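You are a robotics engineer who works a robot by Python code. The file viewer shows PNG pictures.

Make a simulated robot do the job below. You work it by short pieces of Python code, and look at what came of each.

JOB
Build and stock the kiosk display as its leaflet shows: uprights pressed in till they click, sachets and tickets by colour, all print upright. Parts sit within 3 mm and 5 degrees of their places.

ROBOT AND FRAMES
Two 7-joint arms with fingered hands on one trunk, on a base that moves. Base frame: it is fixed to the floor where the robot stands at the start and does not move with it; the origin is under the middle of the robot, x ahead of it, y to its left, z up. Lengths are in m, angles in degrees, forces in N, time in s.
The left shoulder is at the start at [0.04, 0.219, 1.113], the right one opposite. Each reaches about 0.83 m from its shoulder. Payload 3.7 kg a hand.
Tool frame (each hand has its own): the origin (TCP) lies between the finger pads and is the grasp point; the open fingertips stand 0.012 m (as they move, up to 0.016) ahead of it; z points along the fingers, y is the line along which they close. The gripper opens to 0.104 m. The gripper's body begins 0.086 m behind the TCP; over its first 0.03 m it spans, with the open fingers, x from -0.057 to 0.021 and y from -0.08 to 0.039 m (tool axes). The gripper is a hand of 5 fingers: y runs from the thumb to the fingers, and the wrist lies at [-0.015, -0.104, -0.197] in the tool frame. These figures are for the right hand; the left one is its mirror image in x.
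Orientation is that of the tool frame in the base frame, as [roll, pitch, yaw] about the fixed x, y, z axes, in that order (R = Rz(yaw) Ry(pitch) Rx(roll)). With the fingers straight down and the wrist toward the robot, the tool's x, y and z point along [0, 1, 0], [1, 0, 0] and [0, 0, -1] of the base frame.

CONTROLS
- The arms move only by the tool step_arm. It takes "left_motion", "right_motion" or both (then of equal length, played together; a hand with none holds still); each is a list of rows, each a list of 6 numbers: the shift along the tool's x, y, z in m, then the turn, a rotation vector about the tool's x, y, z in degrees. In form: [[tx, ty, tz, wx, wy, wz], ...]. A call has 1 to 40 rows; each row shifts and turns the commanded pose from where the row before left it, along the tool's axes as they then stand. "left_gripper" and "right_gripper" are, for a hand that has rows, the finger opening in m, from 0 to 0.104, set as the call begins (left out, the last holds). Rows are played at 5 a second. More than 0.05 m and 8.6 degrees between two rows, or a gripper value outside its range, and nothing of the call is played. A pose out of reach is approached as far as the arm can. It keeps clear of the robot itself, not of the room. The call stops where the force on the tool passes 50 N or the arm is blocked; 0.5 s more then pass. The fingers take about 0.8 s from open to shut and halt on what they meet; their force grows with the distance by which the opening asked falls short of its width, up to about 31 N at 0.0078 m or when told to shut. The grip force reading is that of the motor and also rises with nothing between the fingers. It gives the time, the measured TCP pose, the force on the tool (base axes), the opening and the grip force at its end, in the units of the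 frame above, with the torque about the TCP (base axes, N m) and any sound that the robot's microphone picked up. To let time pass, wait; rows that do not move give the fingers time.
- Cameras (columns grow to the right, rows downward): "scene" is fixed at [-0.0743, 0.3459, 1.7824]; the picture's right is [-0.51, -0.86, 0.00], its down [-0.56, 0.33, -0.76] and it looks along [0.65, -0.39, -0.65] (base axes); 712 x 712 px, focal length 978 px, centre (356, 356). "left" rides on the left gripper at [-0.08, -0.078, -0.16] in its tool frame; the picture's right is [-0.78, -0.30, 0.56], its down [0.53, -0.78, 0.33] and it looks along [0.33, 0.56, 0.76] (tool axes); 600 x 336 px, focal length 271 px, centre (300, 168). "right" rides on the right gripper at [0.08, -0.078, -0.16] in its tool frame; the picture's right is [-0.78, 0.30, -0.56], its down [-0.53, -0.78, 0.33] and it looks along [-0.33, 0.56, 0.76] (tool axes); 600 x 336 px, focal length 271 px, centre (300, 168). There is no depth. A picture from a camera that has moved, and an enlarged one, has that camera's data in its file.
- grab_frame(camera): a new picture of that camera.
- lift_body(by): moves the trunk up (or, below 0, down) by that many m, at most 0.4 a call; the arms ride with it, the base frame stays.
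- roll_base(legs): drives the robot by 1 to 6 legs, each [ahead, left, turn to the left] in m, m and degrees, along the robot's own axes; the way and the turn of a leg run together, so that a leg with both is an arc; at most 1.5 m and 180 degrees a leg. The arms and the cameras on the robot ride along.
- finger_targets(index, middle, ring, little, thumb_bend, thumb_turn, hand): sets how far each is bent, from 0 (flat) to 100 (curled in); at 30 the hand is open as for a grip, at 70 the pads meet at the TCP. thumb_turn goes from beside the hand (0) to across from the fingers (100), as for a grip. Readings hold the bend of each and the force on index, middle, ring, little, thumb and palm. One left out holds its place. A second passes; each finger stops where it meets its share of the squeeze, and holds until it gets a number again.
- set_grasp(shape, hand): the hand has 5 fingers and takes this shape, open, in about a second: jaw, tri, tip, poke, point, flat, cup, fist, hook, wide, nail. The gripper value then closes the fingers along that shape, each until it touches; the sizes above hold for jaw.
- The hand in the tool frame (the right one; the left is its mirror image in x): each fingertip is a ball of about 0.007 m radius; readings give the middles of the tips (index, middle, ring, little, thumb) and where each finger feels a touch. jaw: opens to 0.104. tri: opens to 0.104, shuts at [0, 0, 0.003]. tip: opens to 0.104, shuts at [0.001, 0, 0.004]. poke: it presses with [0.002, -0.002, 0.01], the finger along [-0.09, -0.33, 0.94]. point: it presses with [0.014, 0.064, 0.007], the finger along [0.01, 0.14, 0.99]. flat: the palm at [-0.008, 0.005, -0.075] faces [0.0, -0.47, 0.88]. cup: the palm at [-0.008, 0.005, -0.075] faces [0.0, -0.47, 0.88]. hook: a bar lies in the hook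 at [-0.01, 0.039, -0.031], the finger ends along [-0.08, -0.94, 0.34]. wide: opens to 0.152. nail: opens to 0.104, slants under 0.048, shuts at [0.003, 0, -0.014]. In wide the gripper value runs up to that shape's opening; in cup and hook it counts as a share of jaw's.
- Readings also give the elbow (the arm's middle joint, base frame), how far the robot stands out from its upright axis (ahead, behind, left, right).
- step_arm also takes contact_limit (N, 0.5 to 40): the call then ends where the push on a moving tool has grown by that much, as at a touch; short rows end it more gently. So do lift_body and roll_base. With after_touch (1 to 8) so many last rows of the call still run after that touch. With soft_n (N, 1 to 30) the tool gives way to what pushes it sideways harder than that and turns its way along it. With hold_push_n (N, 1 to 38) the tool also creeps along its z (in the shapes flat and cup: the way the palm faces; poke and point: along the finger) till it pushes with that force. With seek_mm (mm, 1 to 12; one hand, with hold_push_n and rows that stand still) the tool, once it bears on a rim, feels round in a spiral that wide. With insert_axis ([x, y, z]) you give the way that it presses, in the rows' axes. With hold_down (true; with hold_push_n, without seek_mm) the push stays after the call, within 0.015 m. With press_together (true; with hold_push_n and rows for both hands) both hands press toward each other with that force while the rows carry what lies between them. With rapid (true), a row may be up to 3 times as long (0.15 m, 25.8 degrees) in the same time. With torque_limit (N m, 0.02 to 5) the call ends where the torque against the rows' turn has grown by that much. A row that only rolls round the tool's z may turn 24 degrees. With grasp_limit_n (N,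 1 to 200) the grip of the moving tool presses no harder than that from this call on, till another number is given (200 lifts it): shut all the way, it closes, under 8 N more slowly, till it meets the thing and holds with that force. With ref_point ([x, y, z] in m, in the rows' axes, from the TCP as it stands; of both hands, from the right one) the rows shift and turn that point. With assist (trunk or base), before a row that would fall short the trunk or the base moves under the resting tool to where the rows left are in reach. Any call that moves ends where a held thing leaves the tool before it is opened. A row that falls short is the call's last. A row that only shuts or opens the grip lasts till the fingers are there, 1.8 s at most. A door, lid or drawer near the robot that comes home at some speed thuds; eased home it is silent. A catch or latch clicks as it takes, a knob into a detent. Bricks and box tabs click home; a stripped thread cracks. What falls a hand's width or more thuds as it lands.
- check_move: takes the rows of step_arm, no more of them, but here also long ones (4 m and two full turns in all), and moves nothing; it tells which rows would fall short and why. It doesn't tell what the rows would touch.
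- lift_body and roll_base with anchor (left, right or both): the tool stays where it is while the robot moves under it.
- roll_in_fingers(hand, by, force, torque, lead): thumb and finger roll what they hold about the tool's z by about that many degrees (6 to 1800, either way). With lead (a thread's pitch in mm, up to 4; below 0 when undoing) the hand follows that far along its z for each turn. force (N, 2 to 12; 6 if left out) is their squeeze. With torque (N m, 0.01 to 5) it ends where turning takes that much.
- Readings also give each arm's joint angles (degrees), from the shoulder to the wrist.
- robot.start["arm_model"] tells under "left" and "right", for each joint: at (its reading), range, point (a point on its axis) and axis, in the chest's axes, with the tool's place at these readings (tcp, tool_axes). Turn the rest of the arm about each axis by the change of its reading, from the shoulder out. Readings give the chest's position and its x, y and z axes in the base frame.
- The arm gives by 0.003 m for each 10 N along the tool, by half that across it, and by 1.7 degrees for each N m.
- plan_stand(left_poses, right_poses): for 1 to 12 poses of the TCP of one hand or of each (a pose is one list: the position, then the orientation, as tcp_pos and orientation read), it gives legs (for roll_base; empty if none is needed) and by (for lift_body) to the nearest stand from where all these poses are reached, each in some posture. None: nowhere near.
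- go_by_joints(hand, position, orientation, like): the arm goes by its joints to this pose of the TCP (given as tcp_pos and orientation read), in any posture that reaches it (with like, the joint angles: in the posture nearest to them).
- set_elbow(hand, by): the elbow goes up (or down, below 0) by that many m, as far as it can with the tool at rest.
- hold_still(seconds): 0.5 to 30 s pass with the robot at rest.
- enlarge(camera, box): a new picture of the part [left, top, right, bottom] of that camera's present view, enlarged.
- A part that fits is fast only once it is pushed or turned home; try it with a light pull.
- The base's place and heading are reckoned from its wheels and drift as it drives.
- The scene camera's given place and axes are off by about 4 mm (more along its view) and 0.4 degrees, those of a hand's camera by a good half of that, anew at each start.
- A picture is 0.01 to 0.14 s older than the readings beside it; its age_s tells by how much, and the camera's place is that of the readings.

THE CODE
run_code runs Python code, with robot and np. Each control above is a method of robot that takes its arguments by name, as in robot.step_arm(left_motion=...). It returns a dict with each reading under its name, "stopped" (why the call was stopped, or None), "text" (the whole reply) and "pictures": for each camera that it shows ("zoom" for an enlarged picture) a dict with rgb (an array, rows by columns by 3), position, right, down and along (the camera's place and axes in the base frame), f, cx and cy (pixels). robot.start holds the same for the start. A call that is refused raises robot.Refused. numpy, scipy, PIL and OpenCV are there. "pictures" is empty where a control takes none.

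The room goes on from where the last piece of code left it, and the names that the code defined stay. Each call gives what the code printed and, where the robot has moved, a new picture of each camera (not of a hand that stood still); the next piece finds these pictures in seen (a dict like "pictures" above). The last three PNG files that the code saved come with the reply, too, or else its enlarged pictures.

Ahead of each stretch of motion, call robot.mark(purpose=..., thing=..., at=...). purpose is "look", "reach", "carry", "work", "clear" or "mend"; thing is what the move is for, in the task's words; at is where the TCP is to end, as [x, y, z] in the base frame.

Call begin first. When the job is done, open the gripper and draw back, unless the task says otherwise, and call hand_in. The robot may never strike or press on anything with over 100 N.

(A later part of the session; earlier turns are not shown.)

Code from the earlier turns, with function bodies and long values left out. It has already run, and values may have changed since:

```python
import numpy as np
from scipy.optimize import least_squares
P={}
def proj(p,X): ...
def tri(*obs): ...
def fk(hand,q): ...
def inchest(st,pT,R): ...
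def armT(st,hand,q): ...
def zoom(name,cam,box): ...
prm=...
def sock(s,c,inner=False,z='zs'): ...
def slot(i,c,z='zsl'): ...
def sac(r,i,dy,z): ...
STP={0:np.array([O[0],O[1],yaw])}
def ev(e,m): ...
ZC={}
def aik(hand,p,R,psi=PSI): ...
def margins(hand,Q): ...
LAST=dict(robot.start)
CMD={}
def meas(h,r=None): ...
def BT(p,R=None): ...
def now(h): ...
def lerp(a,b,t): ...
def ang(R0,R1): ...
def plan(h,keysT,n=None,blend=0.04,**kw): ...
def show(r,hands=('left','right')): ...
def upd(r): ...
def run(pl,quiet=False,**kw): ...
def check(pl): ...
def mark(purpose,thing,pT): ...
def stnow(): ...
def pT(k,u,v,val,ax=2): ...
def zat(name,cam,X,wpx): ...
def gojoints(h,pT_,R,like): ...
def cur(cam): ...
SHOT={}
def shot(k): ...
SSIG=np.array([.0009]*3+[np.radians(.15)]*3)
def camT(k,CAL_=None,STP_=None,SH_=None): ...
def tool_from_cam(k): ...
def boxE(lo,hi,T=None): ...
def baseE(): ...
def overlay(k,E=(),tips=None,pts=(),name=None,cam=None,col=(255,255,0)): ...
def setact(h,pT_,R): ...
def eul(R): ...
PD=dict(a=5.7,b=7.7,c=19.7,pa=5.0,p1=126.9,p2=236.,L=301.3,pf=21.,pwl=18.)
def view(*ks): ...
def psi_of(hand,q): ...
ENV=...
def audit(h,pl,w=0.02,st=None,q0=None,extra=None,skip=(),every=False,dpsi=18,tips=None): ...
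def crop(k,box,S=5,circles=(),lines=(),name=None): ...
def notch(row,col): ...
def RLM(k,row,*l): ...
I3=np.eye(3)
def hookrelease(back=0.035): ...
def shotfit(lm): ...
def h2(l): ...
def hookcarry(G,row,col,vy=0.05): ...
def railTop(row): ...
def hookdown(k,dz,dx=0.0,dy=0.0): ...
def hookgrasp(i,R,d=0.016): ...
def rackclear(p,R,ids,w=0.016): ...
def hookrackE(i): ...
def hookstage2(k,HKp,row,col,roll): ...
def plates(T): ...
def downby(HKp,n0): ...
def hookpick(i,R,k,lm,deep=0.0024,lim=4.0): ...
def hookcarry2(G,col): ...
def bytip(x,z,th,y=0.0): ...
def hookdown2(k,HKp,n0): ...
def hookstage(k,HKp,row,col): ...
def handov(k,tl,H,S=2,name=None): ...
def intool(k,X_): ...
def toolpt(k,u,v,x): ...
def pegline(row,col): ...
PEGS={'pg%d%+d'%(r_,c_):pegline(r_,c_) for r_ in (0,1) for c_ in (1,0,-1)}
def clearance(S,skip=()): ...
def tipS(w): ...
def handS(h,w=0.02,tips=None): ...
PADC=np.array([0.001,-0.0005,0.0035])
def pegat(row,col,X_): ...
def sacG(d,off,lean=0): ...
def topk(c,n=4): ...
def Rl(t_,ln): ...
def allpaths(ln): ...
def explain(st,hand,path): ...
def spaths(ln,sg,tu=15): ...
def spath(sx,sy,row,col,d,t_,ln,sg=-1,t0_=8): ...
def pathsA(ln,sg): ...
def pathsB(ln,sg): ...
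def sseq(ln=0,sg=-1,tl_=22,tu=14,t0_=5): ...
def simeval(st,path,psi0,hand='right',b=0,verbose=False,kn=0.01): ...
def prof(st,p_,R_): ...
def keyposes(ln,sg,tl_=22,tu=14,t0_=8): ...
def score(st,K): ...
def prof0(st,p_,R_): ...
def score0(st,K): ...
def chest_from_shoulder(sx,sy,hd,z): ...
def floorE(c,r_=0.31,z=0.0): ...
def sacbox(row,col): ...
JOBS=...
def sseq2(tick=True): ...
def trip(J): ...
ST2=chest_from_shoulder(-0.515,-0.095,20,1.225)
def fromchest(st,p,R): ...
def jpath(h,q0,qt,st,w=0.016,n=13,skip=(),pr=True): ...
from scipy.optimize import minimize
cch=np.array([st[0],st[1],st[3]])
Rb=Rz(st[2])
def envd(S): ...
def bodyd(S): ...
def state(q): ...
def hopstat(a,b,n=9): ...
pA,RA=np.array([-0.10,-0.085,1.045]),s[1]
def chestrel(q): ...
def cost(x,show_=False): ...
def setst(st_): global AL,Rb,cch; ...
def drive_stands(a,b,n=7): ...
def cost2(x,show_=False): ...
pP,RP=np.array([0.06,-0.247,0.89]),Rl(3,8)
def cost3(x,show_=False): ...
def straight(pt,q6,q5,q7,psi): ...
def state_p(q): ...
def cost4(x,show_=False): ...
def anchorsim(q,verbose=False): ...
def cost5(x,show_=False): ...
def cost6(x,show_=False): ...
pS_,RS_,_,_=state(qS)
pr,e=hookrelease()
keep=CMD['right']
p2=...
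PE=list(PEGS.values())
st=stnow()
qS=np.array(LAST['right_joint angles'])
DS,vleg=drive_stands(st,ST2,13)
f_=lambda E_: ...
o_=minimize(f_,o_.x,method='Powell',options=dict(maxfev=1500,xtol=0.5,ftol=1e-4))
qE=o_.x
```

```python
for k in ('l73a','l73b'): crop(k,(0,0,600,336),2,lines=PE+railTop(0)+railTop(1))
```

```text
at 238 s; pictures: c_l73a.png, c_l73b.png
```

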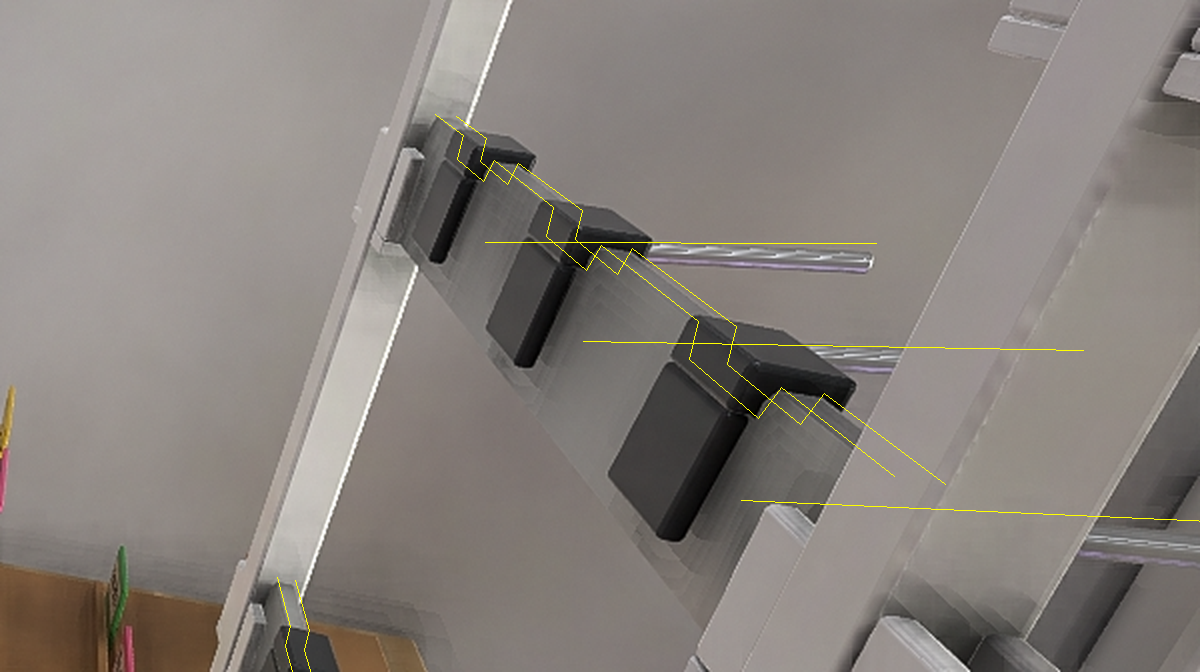

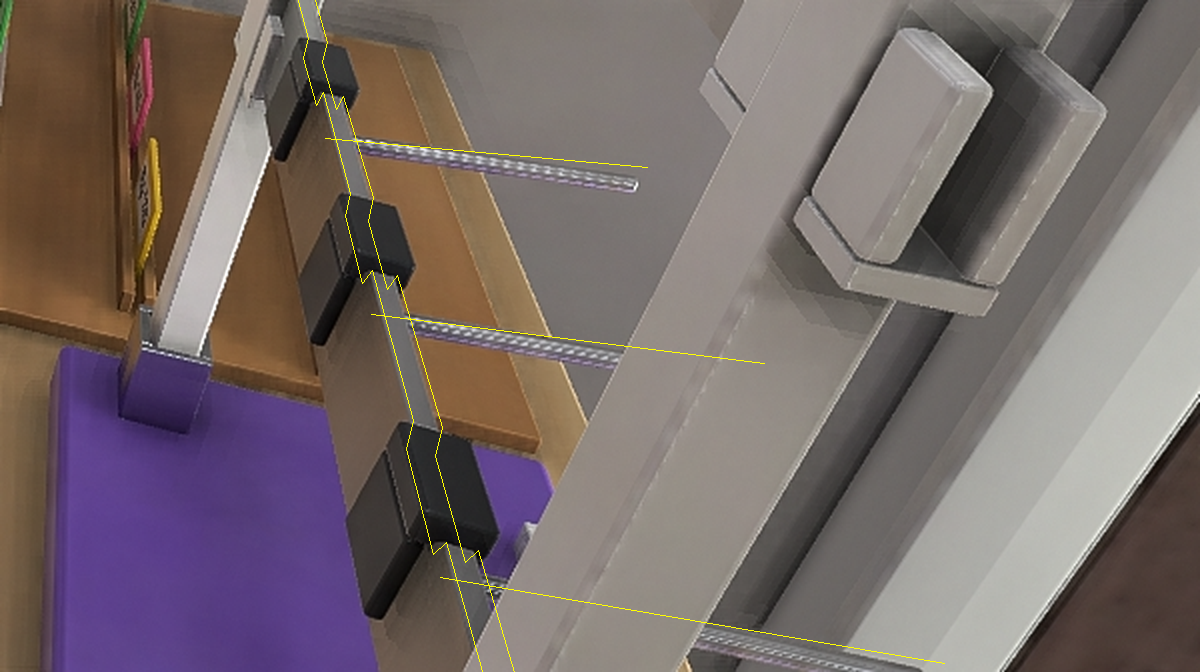

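```python
zat('l73c','left',[-0.06,0.072,1.013],120); zat('l73d','left',[-0.06,0.072,0.905],120)
shotfit(h2(RLM('l73a',1,(2,86,783,390),(2,14,601,247),(2,-58,494,161),(2,-115,438,117))+RLM('l73b',0,(2,86,447,544),(2,14,372,271),(2,-58,324,94))+[('l73b',sock(-1,'BL'),141,342),('l73b',sock(-1,'FL'),211,360)]))
for nm,a_,b_ in [('u-1',('s73a',1228,524),('l73a',873,262)),('l-1',('s73b',1214,514),('l73b',636,185))]:
    X_,e_=tri((camT(a_[0]),a_[1]/2,a_[2]/2),(camT(b_[0]),b_[1]/2,b_[2]/2)); print(nm,(X_*1000).round(1),e_.round(1))
for nm,k,u,v in [('u-1','s73a',1228,524),('u0','s73a',851,810),('u+1','s73a',443,1137),('l-1','s73b',1214,514),('l0','s73b',856,809)]: print(nm,pT(k,u/2,v/2,-0.0652,0).round(1))
for nm,k,u,v in [('u-1','s73a',884,359),('u0','s73a',502,635),('u+1','s73a',88,938),('l-1','s73b',887,336),('l0','s73b',526,618),('l+1','s73b',144,918)]: print('root',nm,pT(k,u/2,v/2,-0.005,0).round(1))
for k in ('l73c','l73d'): crop(k,(0,0,600,336),2,lines=PE)
```

```text
shotfit rms 1.0 {'left': ([-0.5, -0.3, 0.2], [-0.09, 0.11, -0.09])}
u-1 [ -64.9  -69.9 1014.1] [0.4 0.4]
l-1 [-64.9 -72.3 902.7] [0.2 0.2]
u-1 [ -65.2  -69.4 1015.1]
u0 [ -65.2    1.7 1015.7]
u+1 [ -65.2   73.5 1013.5]
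l-1 [-65.2 -71.9 903.6]
l0 [-65.2   0.1 903.8]
root u-1 [  -5.   -71.2 1008.2]
root u0 [  -5.     0.8 1008.6]
root u+1 [  -5.    73.4 1008.3]
root l-1 [ -5.  -73.1 898.1]
root l0 [ -5.   -0.7 898.4]
root l+1 [ -5.   70.9 898.4]
at 238 s; pictures: c_l73c.png, c_l73d.png
```

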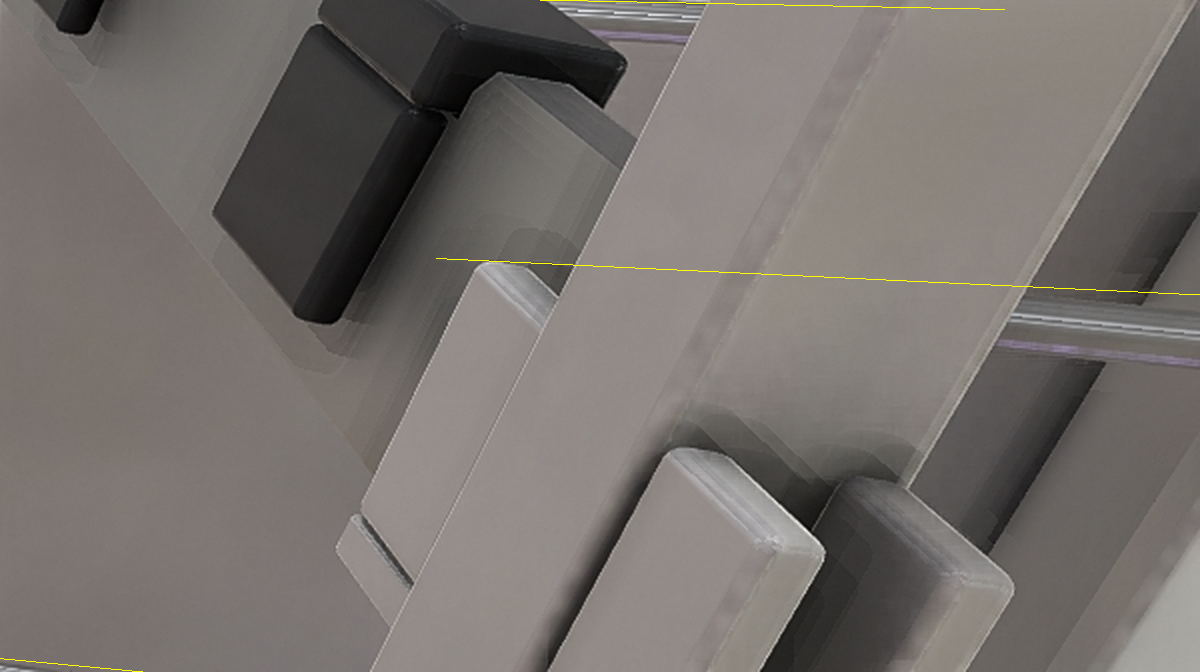

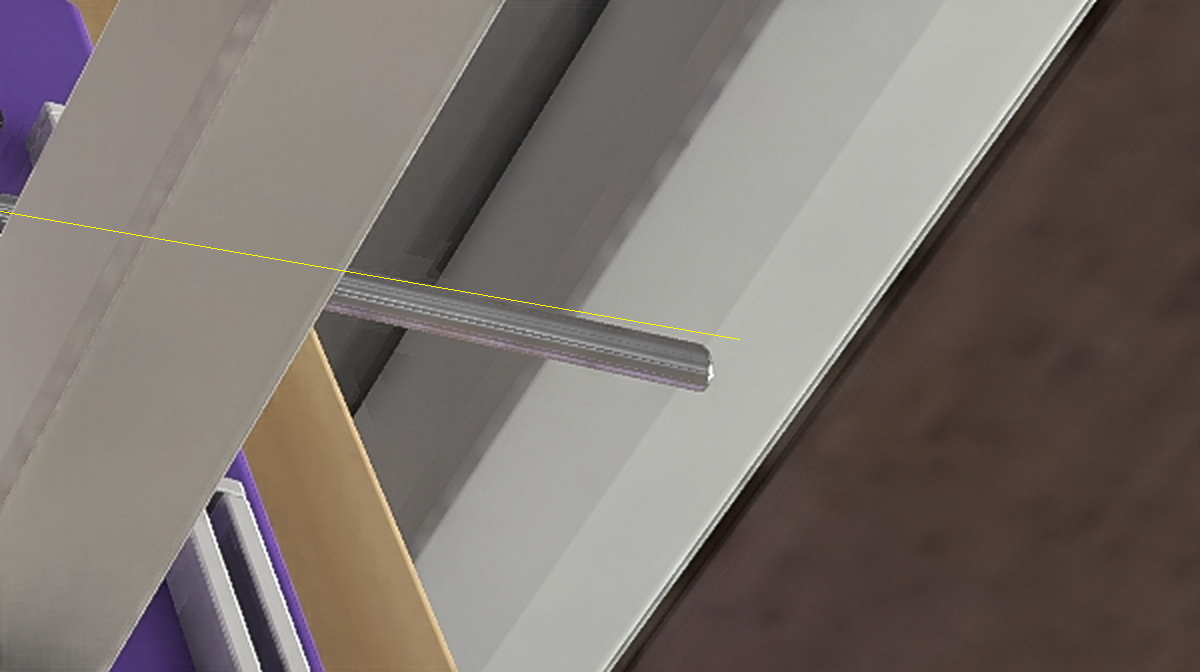

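```python
print(pT('l73d',709/2,368/2,-0.065,0))
PG={(1,-1):((-5,-71.4,1008.1),(-65,-69.9,1014.1)),(1,0):((-5,0.6,1008.3),(-65,1.2,1014.8)),(1,1):((-5,73.0,1008.0),(-65,73.0,1012.7)),(0,-1):((-5,-72.9,898.0),(-65,-72.3,902.7)),(0,0):((-5,-0.7,898.1),(-65,-0.3,902.9)),(0,1):((-5,70.9,898.1),(-65,71.3,903.0))}
def pegline(row,col): return np.array(PG[row,col][0])/1000,np.array(PG[row,col][1])/1000
PEGS={'pg%d%+d'%(r_,c_):pegline(r_,c_) for r_ in (0,1) for c_ in (1,0,-1)}
st=stnow(); setst(st); pE,RE,_,_=state(qE); pE=pE+[0,0,0.012]
qE2=aik('right',*inchest(st,pE,RE),np.radians([psi_of('right',qE)]))[0][0,0]; print(qE2.round(),jpath('right',qS,qE2,st,pr=False),hopstat(qS,qE2)['dev'])
mark('reach','green sachet',pE)
try: r=gojoints('right',pE,RE,qE2); print(r['text'][:300])
except robot.Refused as ex: print('refused',ex)
```

```text
[-65.      70.9647 902.5427]
[ 45.  14. -15.  57.  17. -28.  -7.] (49, 'upR') 0.10715737351456592
t 242.1 stopped: None
right T [  57.5 -368.6  951.7] err [ 0.9 -0.2 -0.3] [0.04 0.24 0.03] F [0.2 0.2 0.1] w 0.0167 g 0.0 ff [0.0, 0.0, 0.0, 0.0, 0.0, 0.1]
   q [45.4, 14.6, -15.1, 58.3, 17.2, -28.9, -6.3] elbow [-0.377 -0.14   1.021]
time_s: 242.1
left_tcp_pos: [0.7935, 0.1643, 0.9556]
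left_orientation: [146.4, 42.3, 35.6]
left_contact_force: [-0.4, -0.5, -0.3]
left_ft_torque: [0.01, 0.0, -0.04]
left_width: 0.0152
left_grip_force: 0.1
left_shape: jaw
left_bend: [64.0, 64.0, 65.0, 64.0, 65.0, 100.0]
left_finger forces: [0.0, 0.0,
at 242 s; pictures: scene, right
```

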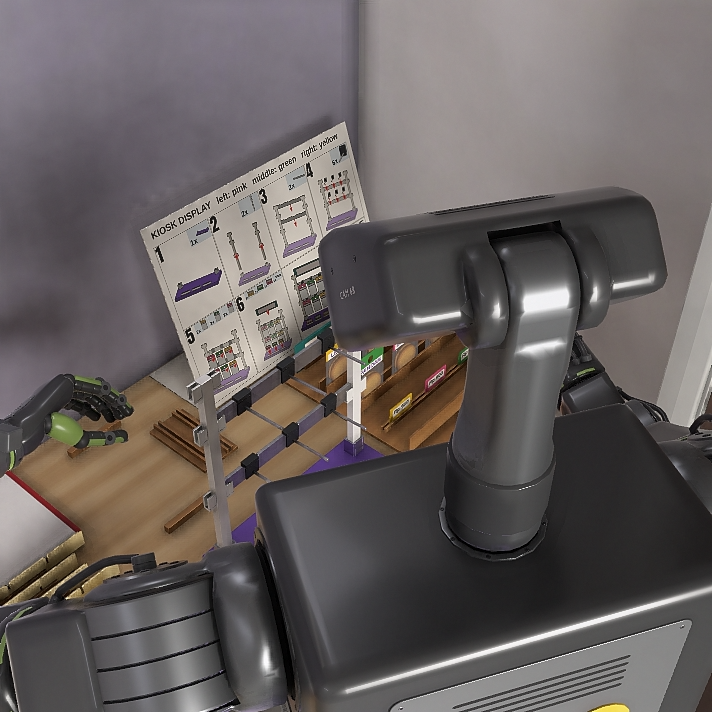

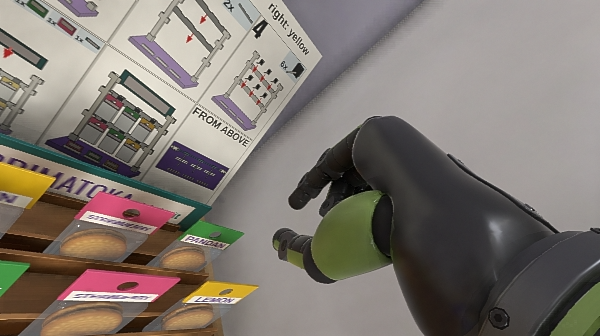

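```python
ks=[k for k in P if k[0]=='l' and P[k]['f']<300]; print(ks)
sweep=[]
for d_ in DS:
    setst(d_); p_,R_,_,_=fk('left',np.array(LAST['left_joint angles'])); sweep.append(Rb@p_+cch)
setst(st)
for k in ks:
    c=camT(k); print(k,c['position'].round(2),c['along'].round(2),[(proj(c,np.r_[p_[:2],0.8])).round().tolist() for p_ in sweep[4::4] if (np.r_[p_[:2],0.8]-c['position'])@c['along']>0])
k=cur('scene'); overlay(k,[(a_,b_) for a_,b_ in zip(sweep[:-1],sweep[1:])]+[(p_,np.r_[p_[:2],0.8]) for p_ in sweep[::2]],name='a.png')
print(anchorsim(np.array(LAST['right_joint angles']))); setst(st)
```

```text
['left0', 'l_cur']
left0 [-0.19  0.07  1.25] [ 0.63  0.14 -0.76] [[284.0, 259.0], [273.0, 355.0], [284.0, 484.0]]
l_cur [0.09 0.3  1.08] [ 0.28 -0.84 -0.47] [[323.0, 733.0]]
(np.float64(0.049918775018534936), array([ 10.7243,  30.2199,  29.6789,  88.5668,  -6.925 , -45.452 ,  16.8234]))
at 242 s; pictures: a.png
```

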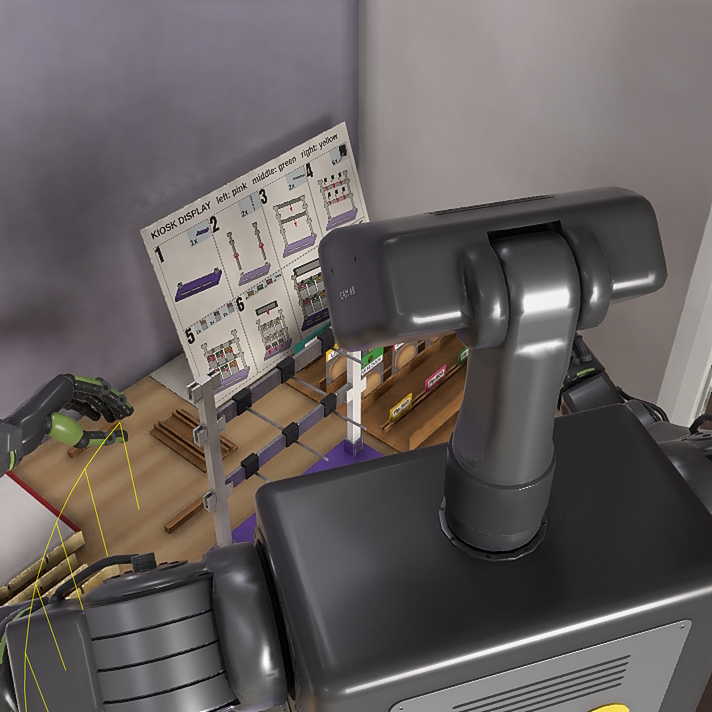

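```python
overlay('left0',[(a_,b_) for a_,b_ in zip(sweep[:-1],sweep[1:])]+[(p_,np.r_[p_[:2],0.8]) for p_ in sweep[::2]],name='a.png')
qL=np.array(LAST['left_joint angles'])
for d_ in DS[::3]:
    A=armT(d_,'left',qL); print('elbow',A[3].round(2),'wrist',A[5].round(2))
print(ZC['left']['S'], robot.start['left_elbow'], BT(robot.start['left_elbow']))
```

```text
elbow [-0.05  0.57  1.09] wrist [0.15 0.37 1.03]
elbow [-0.19  0.63  1.09] wrist [0.06 0.48 1.03]
elbow [-0.34  0.65  1.09] wrist [-0.06  0.56  1.03]
elbow [-0.48  0.64  1.09] wrist [-0.2   0.62  1.03]
elbow [-0.63  0.6   1.09] wrist [-0.34  0.64  1.03]
[0.0376 0.2204 0.0004] [0.346, 0.3007, 1.1666] [-0.2478  0.431   1.1666]
at 242 s; pictures: a.png
```

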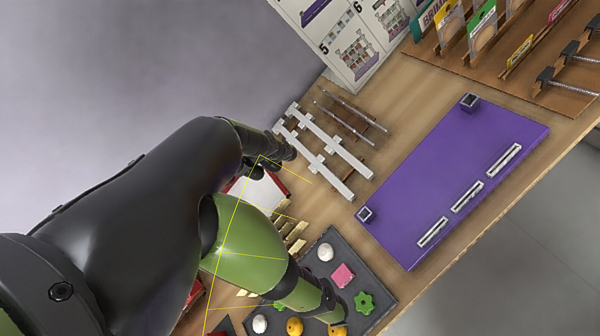

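```python
ps_=LAST['robot x, y, heading']; bT=BT([ps_[0],ps_[1],0]); a0=(bT[0],bT[1],ps_[2]-STP[1][2],1.22)
b0=(ST2[0]-0.004,ST2[1]-0.001,20,1.22); _,vleg=drive_stands(a0,b0); print(a0,vleg)
mark('reach','green sachet',now('right')[0])
r=upd(robot.roll_base(legs=[[float(vleg[0]),float(vleg[1]),float(20-a0[2])]],anchor='right'))
STP[2]=STP[1].copy(); cur_stand=2
for h in ('left','right'): CMD[h]=meas(h)
show(r); print(stnow(),LAST['robot x, y, heading'],LAST['stands out'])
```

```text
(np.float64(-0.45598203579359725), np.float64(0.2557466318616902), np.float64(-32.15259606078228), 1.22) [-0.1606 -0.1834]
t 250.1 stopped: None
left T [-188.9  489.3  955.7] err [0. 0. 0.] [0. 0. 0.] F [-0.7 -0.3  0.2] w 0.0152 g 0.0 ff [0.0, 0.0, 0.0, 0.0, 0.1, 0.1]
   q [41.7, 56.5, -53.8, 77.9, 148.3, -38.3, -46.3] elbow [-0.629  0.596  1.092]
right T [  55.4 -373.3  951.8] err [0. 0. 0.] [0. 0. 0.] F [-0.7 -0.3  0.4] w 0.0167 g 0.1 ff [0.0, 0.1, 0.1, 0.0, 0.0, 0.1]
   q [11.0, 28.8, 30.8, 89.1, -7.6, -45.2, 15.5] elbow [-0.394 -0.229  0.956]
(np.float64(-0.6257870330969956), np.float64(0.0903146129209999), np.float64(20.029589321943586), np.float64(1.2228)) [0.1004, -0.1386, 39.1] [0.609, 0.297, 0.546, 0.701]
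at 250 s; pictures: scene, right, left
```

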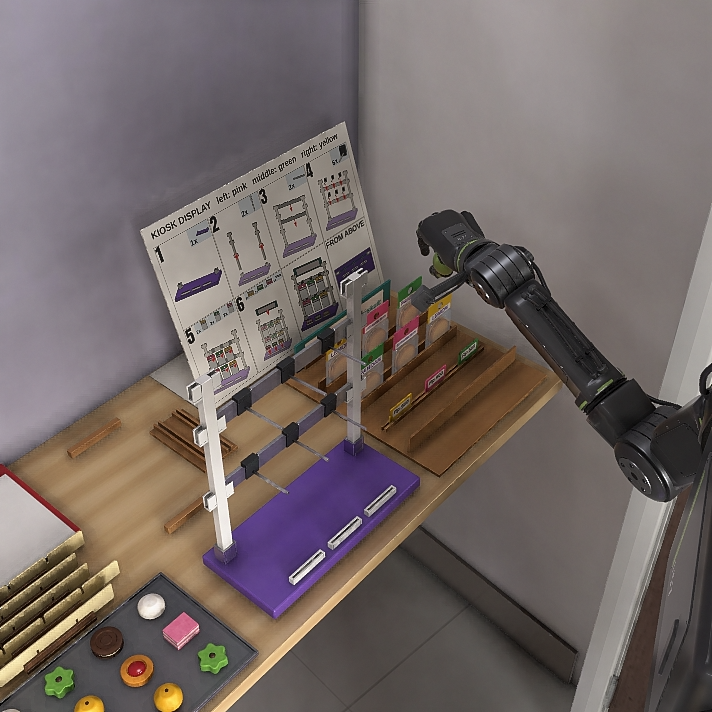

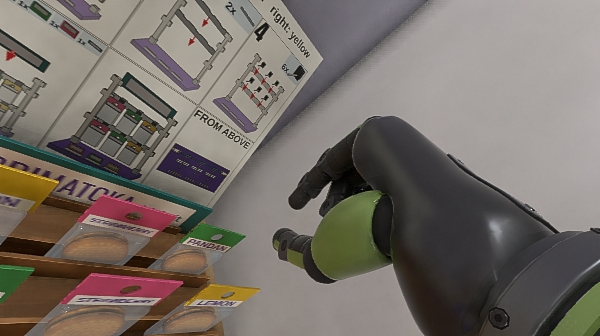

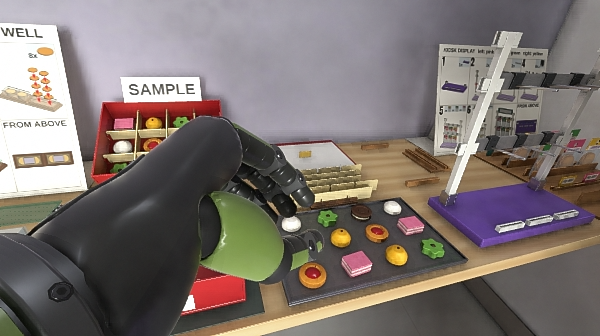

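```python
zoom('l74a','left',[420,160,600,261]); zoom('l74b','left',[470,20,600,93]); zoom('r74a','right',[50,185,270,308]); zoom('s74a','scene',[315,265,465,415])
def sacE(i,r_): 
    c=[ev(sac(r_,i,dy,z),prm) for dy,z in (('sw','sz'),('-sw','sz'),('-sw','sz-32'),('sw','sz-32'))]; return list(zip(c,c[1:]+c[:1]))
SE=sum([sacE(i,r_) for i in range(3) for r_ in (1,2)],[])
crop('l74a',(0,0,600,336),2,lines=baseE()); crop('r74a',(0,0,600,336),2,lines=SE); crop('s74a',(0,0,712,712),2,lines=SE)
```

```text
at 250 s; pictures: c_l74a.png, c_r74a.png, c_s74a.png
```

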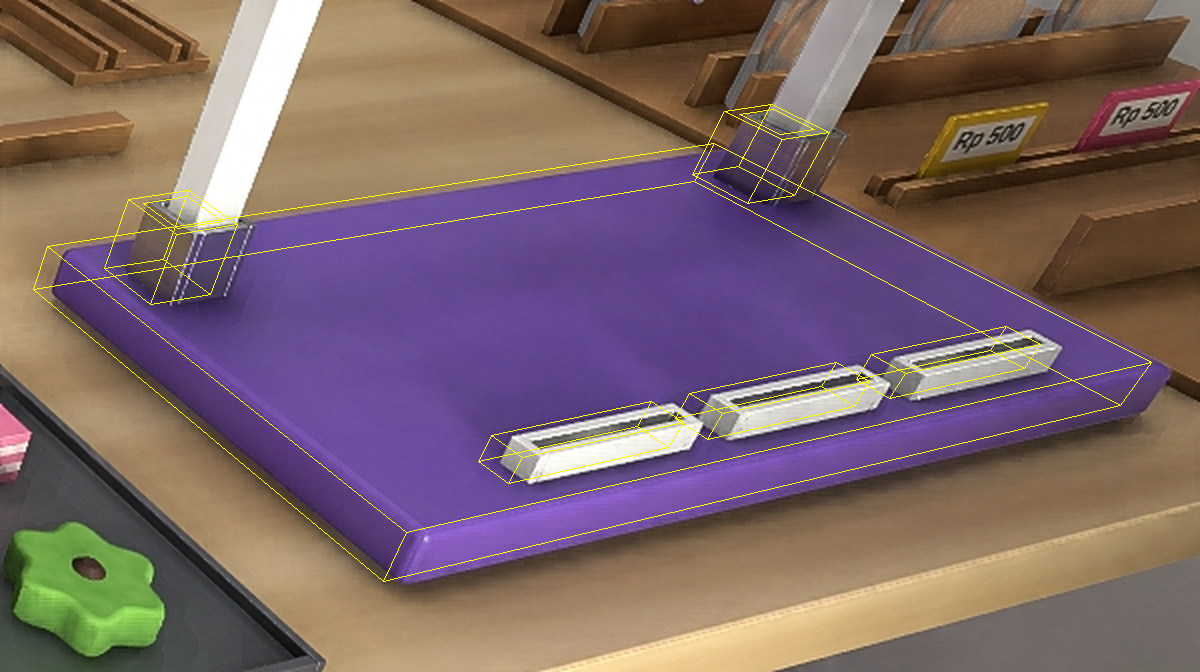

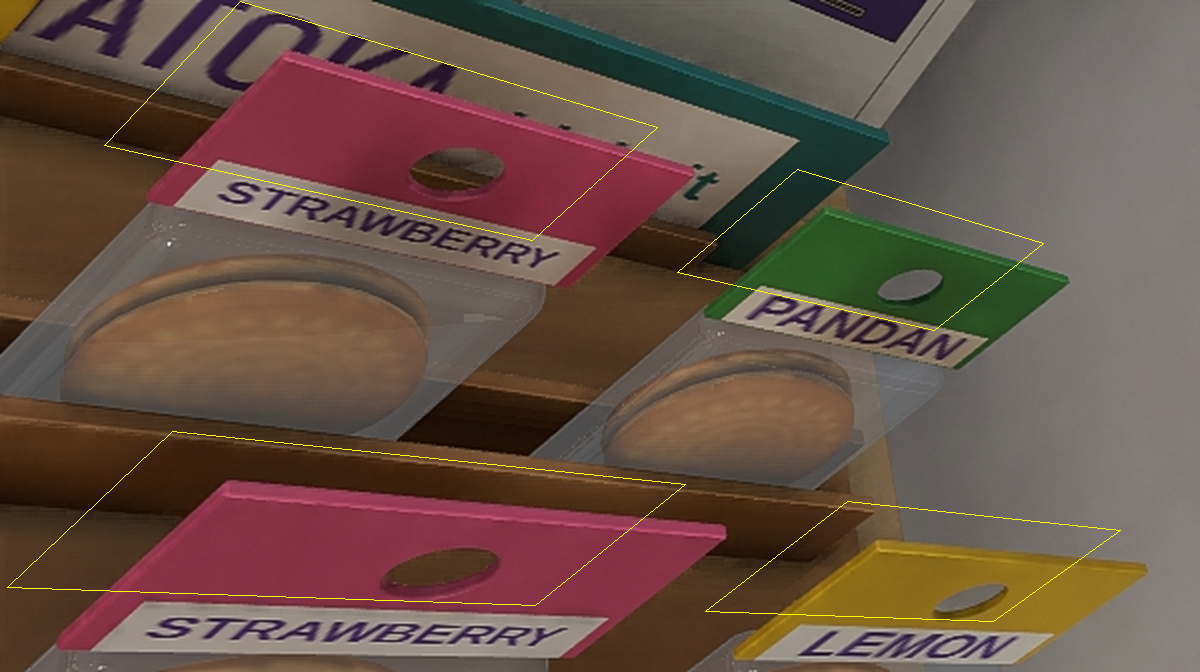

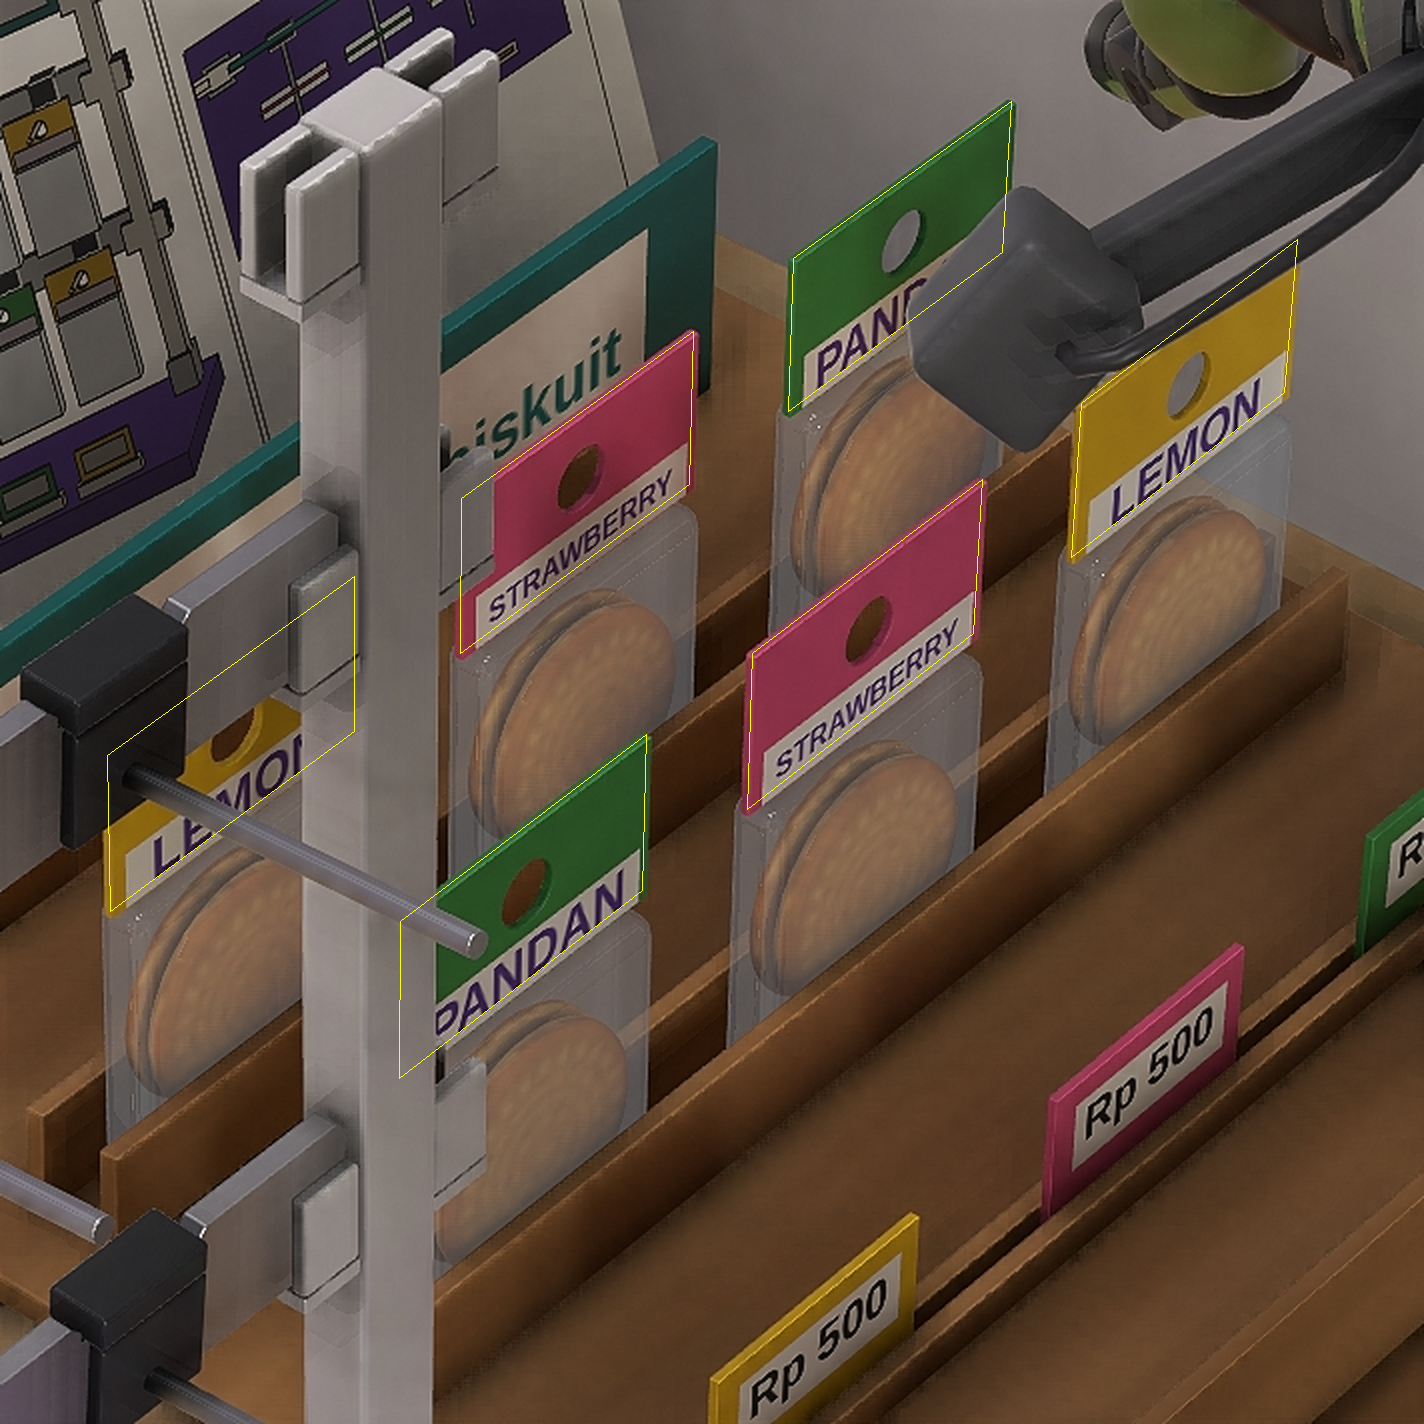

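```python
def standfit(lm,s=None,free={}):
    s=s or cur_stand; ks=sorted(set(o[0] for o in lm)); shots=sorted(set(shot(k) for k in ks)-{('scene',)}); fk_=list(free); n0=3+6*len(shots)
    def un(x): return {**STP,s:STP[s]+x[:3]*[.001,.001,1]},{q:x[3+6*j:9+6*j]/1000 for j,q in enumerate(shots)},{**prm,**{k:prm[k]+x[n0+j] for j,k in enumerate(fk_)}}
    def res(x,raw=False):
        S,H,m=un(x); Q={k:camT(k,STP_=S,SH_=H) for k in ks}
        r=[proj(Q[k],ev(e,m) if isinstance(e,str) else np.array(e,float)/1000)-[u,v] for k,e,u,v in lm]
        if raw: return r
        return np.concatenate([np.concatenate(r)/1.5]+[H[q]/SSIG for q in shots]+[x[n0:]/np.array([free[k] for k in fk_])])
    o_=least_squares(res,np.zeros(n0+len(fk_)),method='lm'); S,H,m=un(o_.x); rr=res(o_.x,True); STP.update(S); SHOT.update(H); prm.update(m)
    print('stand',o_.x[:3].round(2),'rms %.1f'%np.sqrt(np.mean(np.square(rr))),{k:round(float(m[k]),1) for k in fk_},[((v[:3]*1000).round(1).tolist(),np.degrees(v[3:]).round(2).tolist()) for v in H.values()])
    for o,e in zip(lm,rr):
        if np.abs(e).max()>4: print('   ',o,np.round(e,1))
prm.update(sb=830.0,lw=26.,lt=840.5,ct=1.0)
SC={'TL':('sw','sz'),'TR':('-sw','sz'),'BL':('sw','sb'),'BR':('-sw','sb'),'lTL':('lw','lt'),'lTR':('-lw','lt'),'lBL':('lw','sb'),'lBR':('-lw','sb'),'H':('0','shz')}
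def SL(k,r_,i,**kw): return [(k,'rk(m,sx%d-ct,say-%d*tp+%s,%s)'%(r_,i,*SC[n]),*uv) for n,uv in kw.items()]
LM2=h2(SL('r74a',2,1,TL=(284,60),TR=(700,174),BL=(148,200),BR=(569,288),H=(457,176),lTL=(219,160),lTR=(596,247),lBL=(171,205),lBR=(555,284))+SL('r74a',2,2,TL=(821,213),TR=(1070,280),BL=(705,317),BR=(961,368))+SL('r74a',1,1,TL=(223,493),TR=(726,535),BL=(57,646),BR=(575,655),lTL=(145,602),lTR=(609,618),lBL=(94,649),lBR=(559,655),H=(441,575))+SL('r74a',1,2,TL=(874,550),TR=(1147,572),BL=(733,660),BR=(1030,662))
 +SL('s74a',1,1,TL=(754,657),TR=(987,484),BL=(749,815),BR=(978,638),lTL=(764,752),lTR=(967,600),H=(870,630))+SL('s74a',2,1,TR=(699,336),BL=(464,657),BR=(693,492),H=(581,478))+SL('s74a',2,2,TL=(796,261),TR=(1016,103),BL=(792,415),H=(904,242))+SL('s74a',1,2,TL=(1083,409),BL=(1074,563),BR=(1288,398),H=(1189,386))+SL('s74a',1,0,TR=(651,739),BR=(646,894),H=(527,893))
 +[('l74a',slot(i,c),*uv) for i,l in ((1,[(512,438),(538,457),(703,425),(675,403)]),(2,[(711,396),(741,413),(889,385),(858,365)]),(3,[(890,358),(922,376),(1062,349),(1030,329)])) for c,uv in zip(('BL','FL','FR','BR'),l)]
 +[('l74a',sock(1,'FL'),196,233),('l74a',sock(1,'FR'),254,223),('l74a',sock(1,'BL'),146,203),('l74a',sock(-1,'FL'),797,140),('l74a',sock(-1,'FR'),849,133)])
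standfit(LM2,free=dict(sw=.5,sz=.7,sb=1,lw=1,lt=1,shz=1,sx1=.5,sx2=.5,say=.5))
print(stnow()); crop('l74b',(0,0,600,336),2,lines=railTop(1)+list(PEGS.values()))
```

```text
stand [-0.63 -6.56 -0.32] rms 1.0 {'sw': 29.8, 'sz': 861.6, 'sb': 829.5, 'lw': 26.8, 'lt': 840.3, 'shz': 848.9, 'sx1': 59.9, 'sx2': 119.9, 'say': -229.7} [([0.3, -0.0, 0.1], [-0.01, 0.07, 0.02]), ([0.8, -0.9, -0.5], [0.06, 0.0, 0.1])]
(np.float64(-0.6235715676951179), np.float64(0.09287433476886849), np.float64(20.344936437911787), np.float64(1.2228))
at 250 s; pictures: c_l74b.png
```

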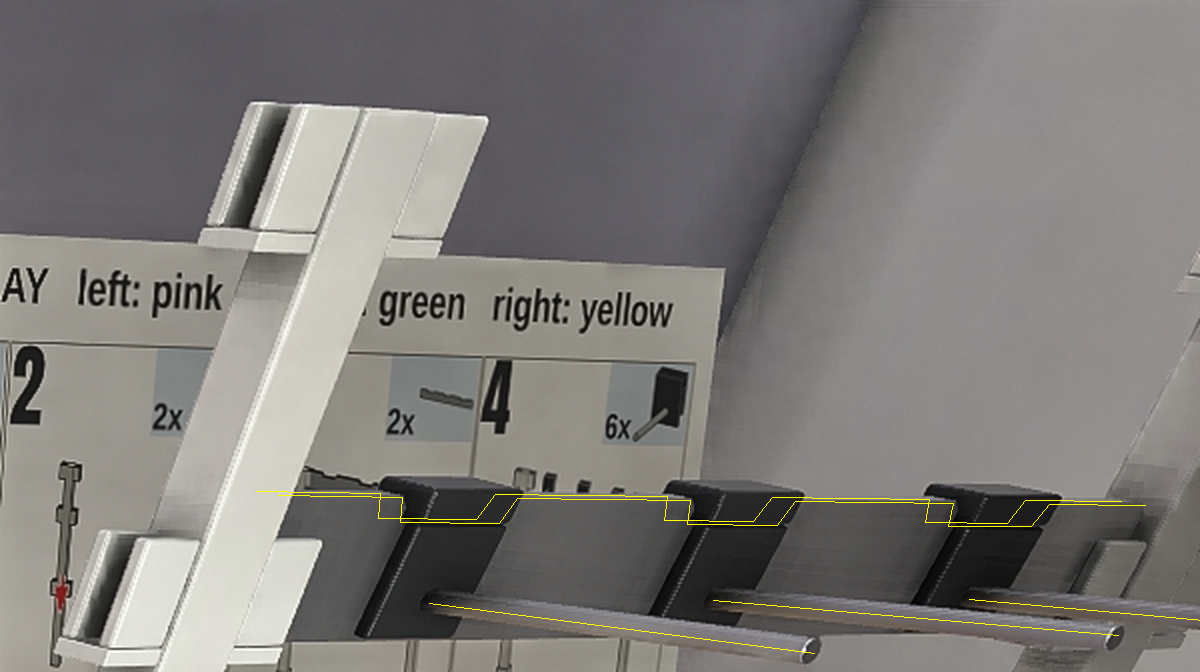

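```python
for h in ('left','right'): CMD[h]=meas(h)
PD.update(cw=29.8,cu=12.7,cd=19.4,lw=26.8,lu=8.6,bw=28.,bt=6.,bd=79.)
SP={'TL':'-1,cw,cu','TR':'-1,-cw,cu','BL':'-1,cw,-cd','BR':'-1,-cw,-cd','TLb':'1,cw,cu','TRb':'1,-cw,cu','lTL':'-1,lw,-lu','lTR':'-1,-lw,-lu','lBL':'-1,lw,-cd','lBR':'-1,-lw,-cd','H':'-1,0,0','bBL':'-bt,bw,-bd','bBR':'-bt,-bw,-bd'}
def SO(k,**kw): return [(k,SP[n],*uv) for n,uv in kw.items()]
def sachE(T):
    E=boxE([-1,-29.8,-19.4],[1,29.8,12.7],T)+boxE([-6,-28,-79],[6,28,-19.4],T)
    Q=[T[0]+T[1]@np.array([-1,6*np.cos(a),6*np.sin(a)])/1000 for a in np.linspace(0,6.2832,21)]
    return E+list(zip(Q[:-1],Q[1:]))
sachpts=[[x,y_,z] for x,y0,zs in ((1,29.8,(12.7,-5,-19.4)),(-1,29.8,(12.7,)),(6,28,(-19.4,-40,-60,-79)),(-6,28,(-19.4,-50,-79))) for y_ in (-y0,-y0/2,0,y0/2,y0) for z in zs]
for k in ('sach1','sach2','rack'): ENV.pop(k,None)
ENV['rack']=([-116,-458,765],[205,-173,771]); ENV['bar']=([-59,-450,765],[-52,-180,799])
for r_,x in ((1,60),(2,120)): ENV['slot%d'%r_]=([x-11,-450,765],[x+11,-180,797])
for i in range(3):
    ENV['tk%d'%i]=([-2,-255-85*i,765],[3,-205-85*i,799.5])
    for r_,x in ((1,60),(2,120)): ENV['c%d%d'%(r_,i)]=([x-1.5,-260-85*i,829],[x+1.5,-200-85*i,862]); ENV['b%d%d'%(r_,i)]=([x-6.5,-258-85*i,770],[x+6.5,-202-85*i,830])
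def sach0(J): return (np.array([J['sx']-0.0001,J['sy']+0.0003,0.8489]),I3)
def sachgrasp(J):
    R=Rl(J['t0'],J['ln']); T=sach0(J); return T[0]+[0,J['sg']*0.017,0.0127-J['d']]-R@PADC,R
def own(J): i=int(round((-J['sy']-0.23)/0.085)); r_=1 if J['sx']<0.1 else 2; return ('c%d%d'%(r_,i),'b%d%d'%(r_,i))
for J in JOBS[:3]: J.update(d=0.022,ln=9,t0=2)
J=JOBS[0]; g,Rg=sachgrasp(J)
p2=plan('right',[(g+[0,-0.012,0.075],Rg,0.04),(g+[0,0,0.034],Rg)],slow_end=0.04,v=0.032)
audit('right',p2,w=0.016,dpsi=8,every=True); check({'right':p2})
H=tipS(0.016); print(topk(clearance(np.c_[g+H[:,:3]@Rg.T,H[:,3]]),6))
```

```text
0 [ 0.06  -0.361  0.95 ] [ 11  29  29  88  -4 -46  14] 9 53
1 [ 0.06  -0.348  0.946] [ 11  32  28  88   3 -50  11] 11 55
2 [ 0.06  -0.333  0.941] [ 12  34  27  87  10 -55   9] 13 56
3 [ 0.06  -0.318  0.936] [ 13  36  25  85  17 -59   6] 14 56
4 [ 0.06  -0.304  0.932] [ 15  38  24  83  24 -62   3] 15 52
5 [ 0.06  -0.289  0.927] [ 18  39  22  80  30 -66   0] 15 49
6 [ 0.06  -0.273  0.92 ] [ 21  40  21  75  35 -69  -2] 14 45
7 [ 0.06  -0.257  0.904] [ 24  39  19  70  38 -70  -5] 14 44
8 [ 0.06  -0.251  0.887] [ 23  38  18  69  38 -68  -5] 14 46
9 [ 0.06  -0.249  0.879] [ 23  38  18  69  38 -67  -5] 14 47
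10 [ 0.06  -0.248  0.877] [ 23  38  18  68  38 -67  -5] 14 48
audit: joint margin (44, 7) end q [ 23  38  18  68  38 -67  -5] psi 14 {'arm/door': (-1, 5), 'hand/c10': (9, 10), 'hand/upR': (28, 10), 'hand/c11': (33, 10), 'hand/b10': (36, 10), 'hand/c20': (37, 10)}
{'right': 11} every row is in reach
{'b10': np.float64(4.4), 'c10': np.float64(5.1), 'c11': np.float64(9.9), 'c20': np.float64(22.6), 'upR': np.float64(28.4), 'b20': np.float64(31.6)}
at 250 s; pictures: scene
```

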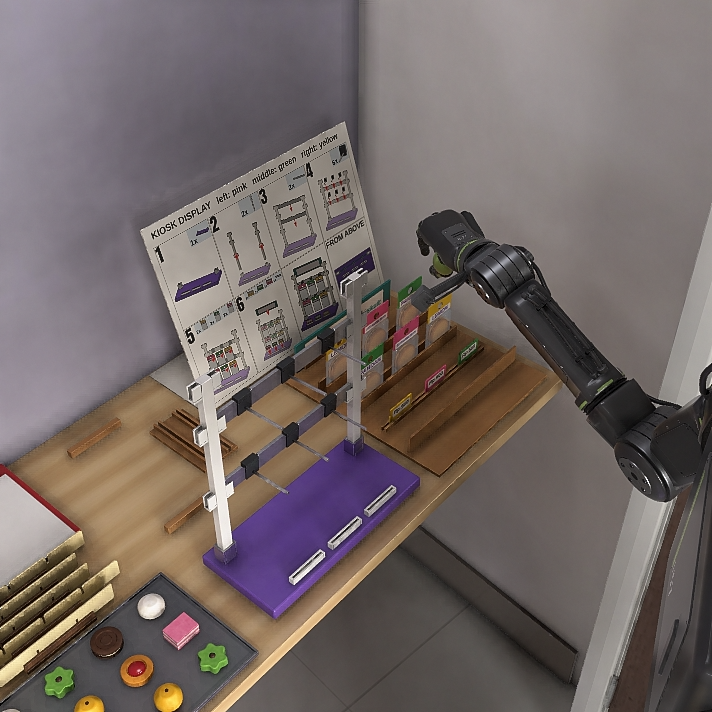

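```python
import inspect
J=JOBS[0]; g,Rg=sachgrasp(J); print(g, eul(Rg)); print(BT(*CMD['right'])[0], eul(BT(*CMD['right'])[1]))
st=stnow(); setst(st); print(st)
p2=plan('right',[(g+[0,-0.012,0.075],Rg,0.04),(g+[0,0,0.034],Rg)])
audit('right',p2,w=0.016,dpsi=0,every=True,skip=own(J))
q0=np.array(LAST['right_joint angles'])
for ps in (-10,-5,0,5,10,15):
    qt=aik('right',*inchest(st,g+[0,0,0.034],Rg),np.radians([ps]))[0][0,0]
    hs=hopstat(q0,qt)
    print(ps,qt.astype(int),round(margins('right',qt)),jpath('right',q0,qt,st,pr=False,skip=own(J)),{k:round(v*1000) for k,v in hs.items() if k!='P'}, simeval(st,trip(J),ps))
```

```text
[ 0.0603 -0.2482  0.8429] [177.98  -8.99  90.32]
[ 0.0601 -0.367   0.9518] [145.    10.2   63.96]
(np.float64(-0.6235715676951179), np.float64(0.09287433476886849), np.float64(20.344936437911787), np.float64(1.2228))
0 [ 0.06  -0.361  0.95 ] [ 11  29  29  88  -4 -46  14] 9 53
1 [ 0.06  -0.346  0.945] [ 11  32  28  88   3 -51  11] 11 56
2 [ 0.06 -0.33  0.94] [ 12  35  26  87  12 -56   8] 13 57
3 [ 0.06  -0.314  0.935] [ 14  37  25  85  19 -60   5] 14 55
4 [ 0.06  -0.298  0.93 ] [ 16  38  23  82  26 -64   2] 15 51
5 [ 0.06  -0.281  0.924] [ 20  39  22  78  32 -67   0] 15 47
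6 [ 0.06  -0.263  0.912] [ 23  40  19  72  37 -70  -4] 14 44
7 [ 0.06  -0.251  0.887] [ 23  38  18  69  38 -68  -5] 14 46
8 [ 0.06  -0.248  0.877] [ 23  37  18  68  38 -67  -5] 14 47
audit: joint margin (44, 6) end q [ 23  37  18  68  38 -67  -5] psi 14 {'arm/door': (20, 5), 'hand/upR': (28, 8), 'hand/c11': (33, 8), 'hand/c20': (37, 8), 'hand/b20': (51, 8), 'hand/b11': (51, 8)}
-10 [ 30  26  35  68  22 -74 -18] 40 (10, 'c11') {'len': 159, 'dev': 29, 'sink': 0, 'env': 9, 'body': 166} (-1.19, 6, 144, 12)
-5 [ 28  28  31  68  26 -73 -15] 42 (9, 'c11') {'len': 157, 'dev': 27, 'sink': 0, 'env': 9, 'body': 170} (-0.68, 10, 139, 33)
0 [ 27  31  28  68  29 -72 -13] 43 (9, 'c11') {'len': 154, 'dev': 25, 'sink': 0, 'env': 9, 'body': 170} (-0.15, 14, 131, 54)
5 [ 25  33  24  68  32 -70 -10] 44 (9, 'c11') {'len': 152, 'dev': 22, 'sink': 0, 'env': 9, 'body': 170} (0.39, 17, 121, 76)
10 [ 24  35  21  68  35 -68  -7] 46 (10, 'c11') {'len': 151, 'dev': 20, 'sink': 0, 'env': 9, 'body': 170} (0.93, 17, 110, 97)
15 [ 23  38  17  68  38 -67  -5] 48 (12, 'c11') {'len': 150, 'dev': 19, 'sink': 0, 'env': 9, 'body': 170} (0.97, 17, 99, 119)
at 250 s; pictures: none, as the robot has not moved
```

```python
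p0,R0=BT(*CMD['right'])
def mid(t): return lerp((p0,R0),(g,Rg),t)[1]
for nm,keys in {'direct':[(g+[0,-0.012,0.075],Rg,0.04),(g+[0,0,0.034],Rg)],
 'left first':[(g+[0,-0.01,0.085],mid(0.45),0.05),(g+[0,0,0.034],Rg)],
 'left first2':[(g+[-0.005,0.0,0.09],mid(0.3),0.05),(g+[0,0,0.034],Rg)],
 'low':[(g+[0,-0.03,0.062],mid(0.7),0.05),(g+[0,0,0.034],Rg)]}.items():
    pl=plan('right',keys); print(nm,len(pl)); audit('right',pl,w=0.016,dpsi=0,skip=own(J))
print(LAST.keys())
print({k:LAST[k] for k in LAST if 'stand' in k or 'elbow' in k})
```

```text
direct 9
audit: joint margin (44, 6) end q [ 23  37  18  68  38 -67  -5] psi 14 {'arm/door': (20, 5), 'hand/upR': (28, 8), 'hand/c11': (33, 8), 'hand/c20': (37, 8), 'hand/b20': (51, 8), 'hand/b11': (51, 8)}
left first 9
audit: joint margin (46, 8) end q [ 24  36  20  68  36 -68  -7] psi 11 {'hand/upR': (18, 5), 'hand/c11': (33, 8), 'hand/c20': (37, 8), 'arm/door': (41, 8), 'hand/railUp': (42, 3), 'hand/b20': (51, 8)}
left first2 9
audit: joint margin (46, 8) end q [ 24  35  21  68  35 -68  -8] psi 10 {'hand/upR': (18, 5), 'hand/c11': (33, 8), 'hand/railUp': (34, 3), 'hand/c20': (37, 8), 'hand/pg1-1': (43, 3), 'arm/door': (44, 8)}
low 9
audit: joint margin (47, 8) end q [ 23  37  18  68  38 -67  -5] psi 14 {'hand/c11': (28, 6), 'hand/upR': (28, 8), 'arm/door': (29, 5), 'hand/c20': (37, 8), 'hand/c21': (48, 6), 'hand/b20': (51, 8)}
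dict_keys(['stopped', 'text', 'time_s', 'left_tcp_pos', 'left_orientation', 'left_contact_force', 'left_ft_torque', 'left_width', 'left_grip_force', 'left_shape', 'left_bend', 'left_finger forces', 'left_fingertips', 'left_joint angles', 'left_elbow', 'right_tcp_pos', 'right_orientation', 'right_contact_force', 'right_ft_torque', 'right_width', 'right_grip_force', 'right_shape', 'right_bend', 'right_finger forces', 'right_fingertips', 'right_joint angles', 'right_elbow', 'trunk travel left (down, up)', 'robot x, y, heading', 'stands out', 'chest position', 'chest axes', 'pictures', 'arm_model', "right joints allow a turn about the tool's z of", "left joints allow a turn about the tool's z of", 'left_mean force', 'left_touch', 'right_mean force', 'stopped in row 8 (left hand)', 'heard', 'stopped in row 9 (left hand)', 'right_touch', 'stopped in row 4 (right hand)'])
{'left_elbow': [-0.0682, 0.3319, 1.0922], 'right_elbow': [0.4235, -0.3706, 0.9565], 'stands out': [0.609, 0.297, 0.546, 0.701]}
at 250 s; pictures: none, as the robot has not moved
```

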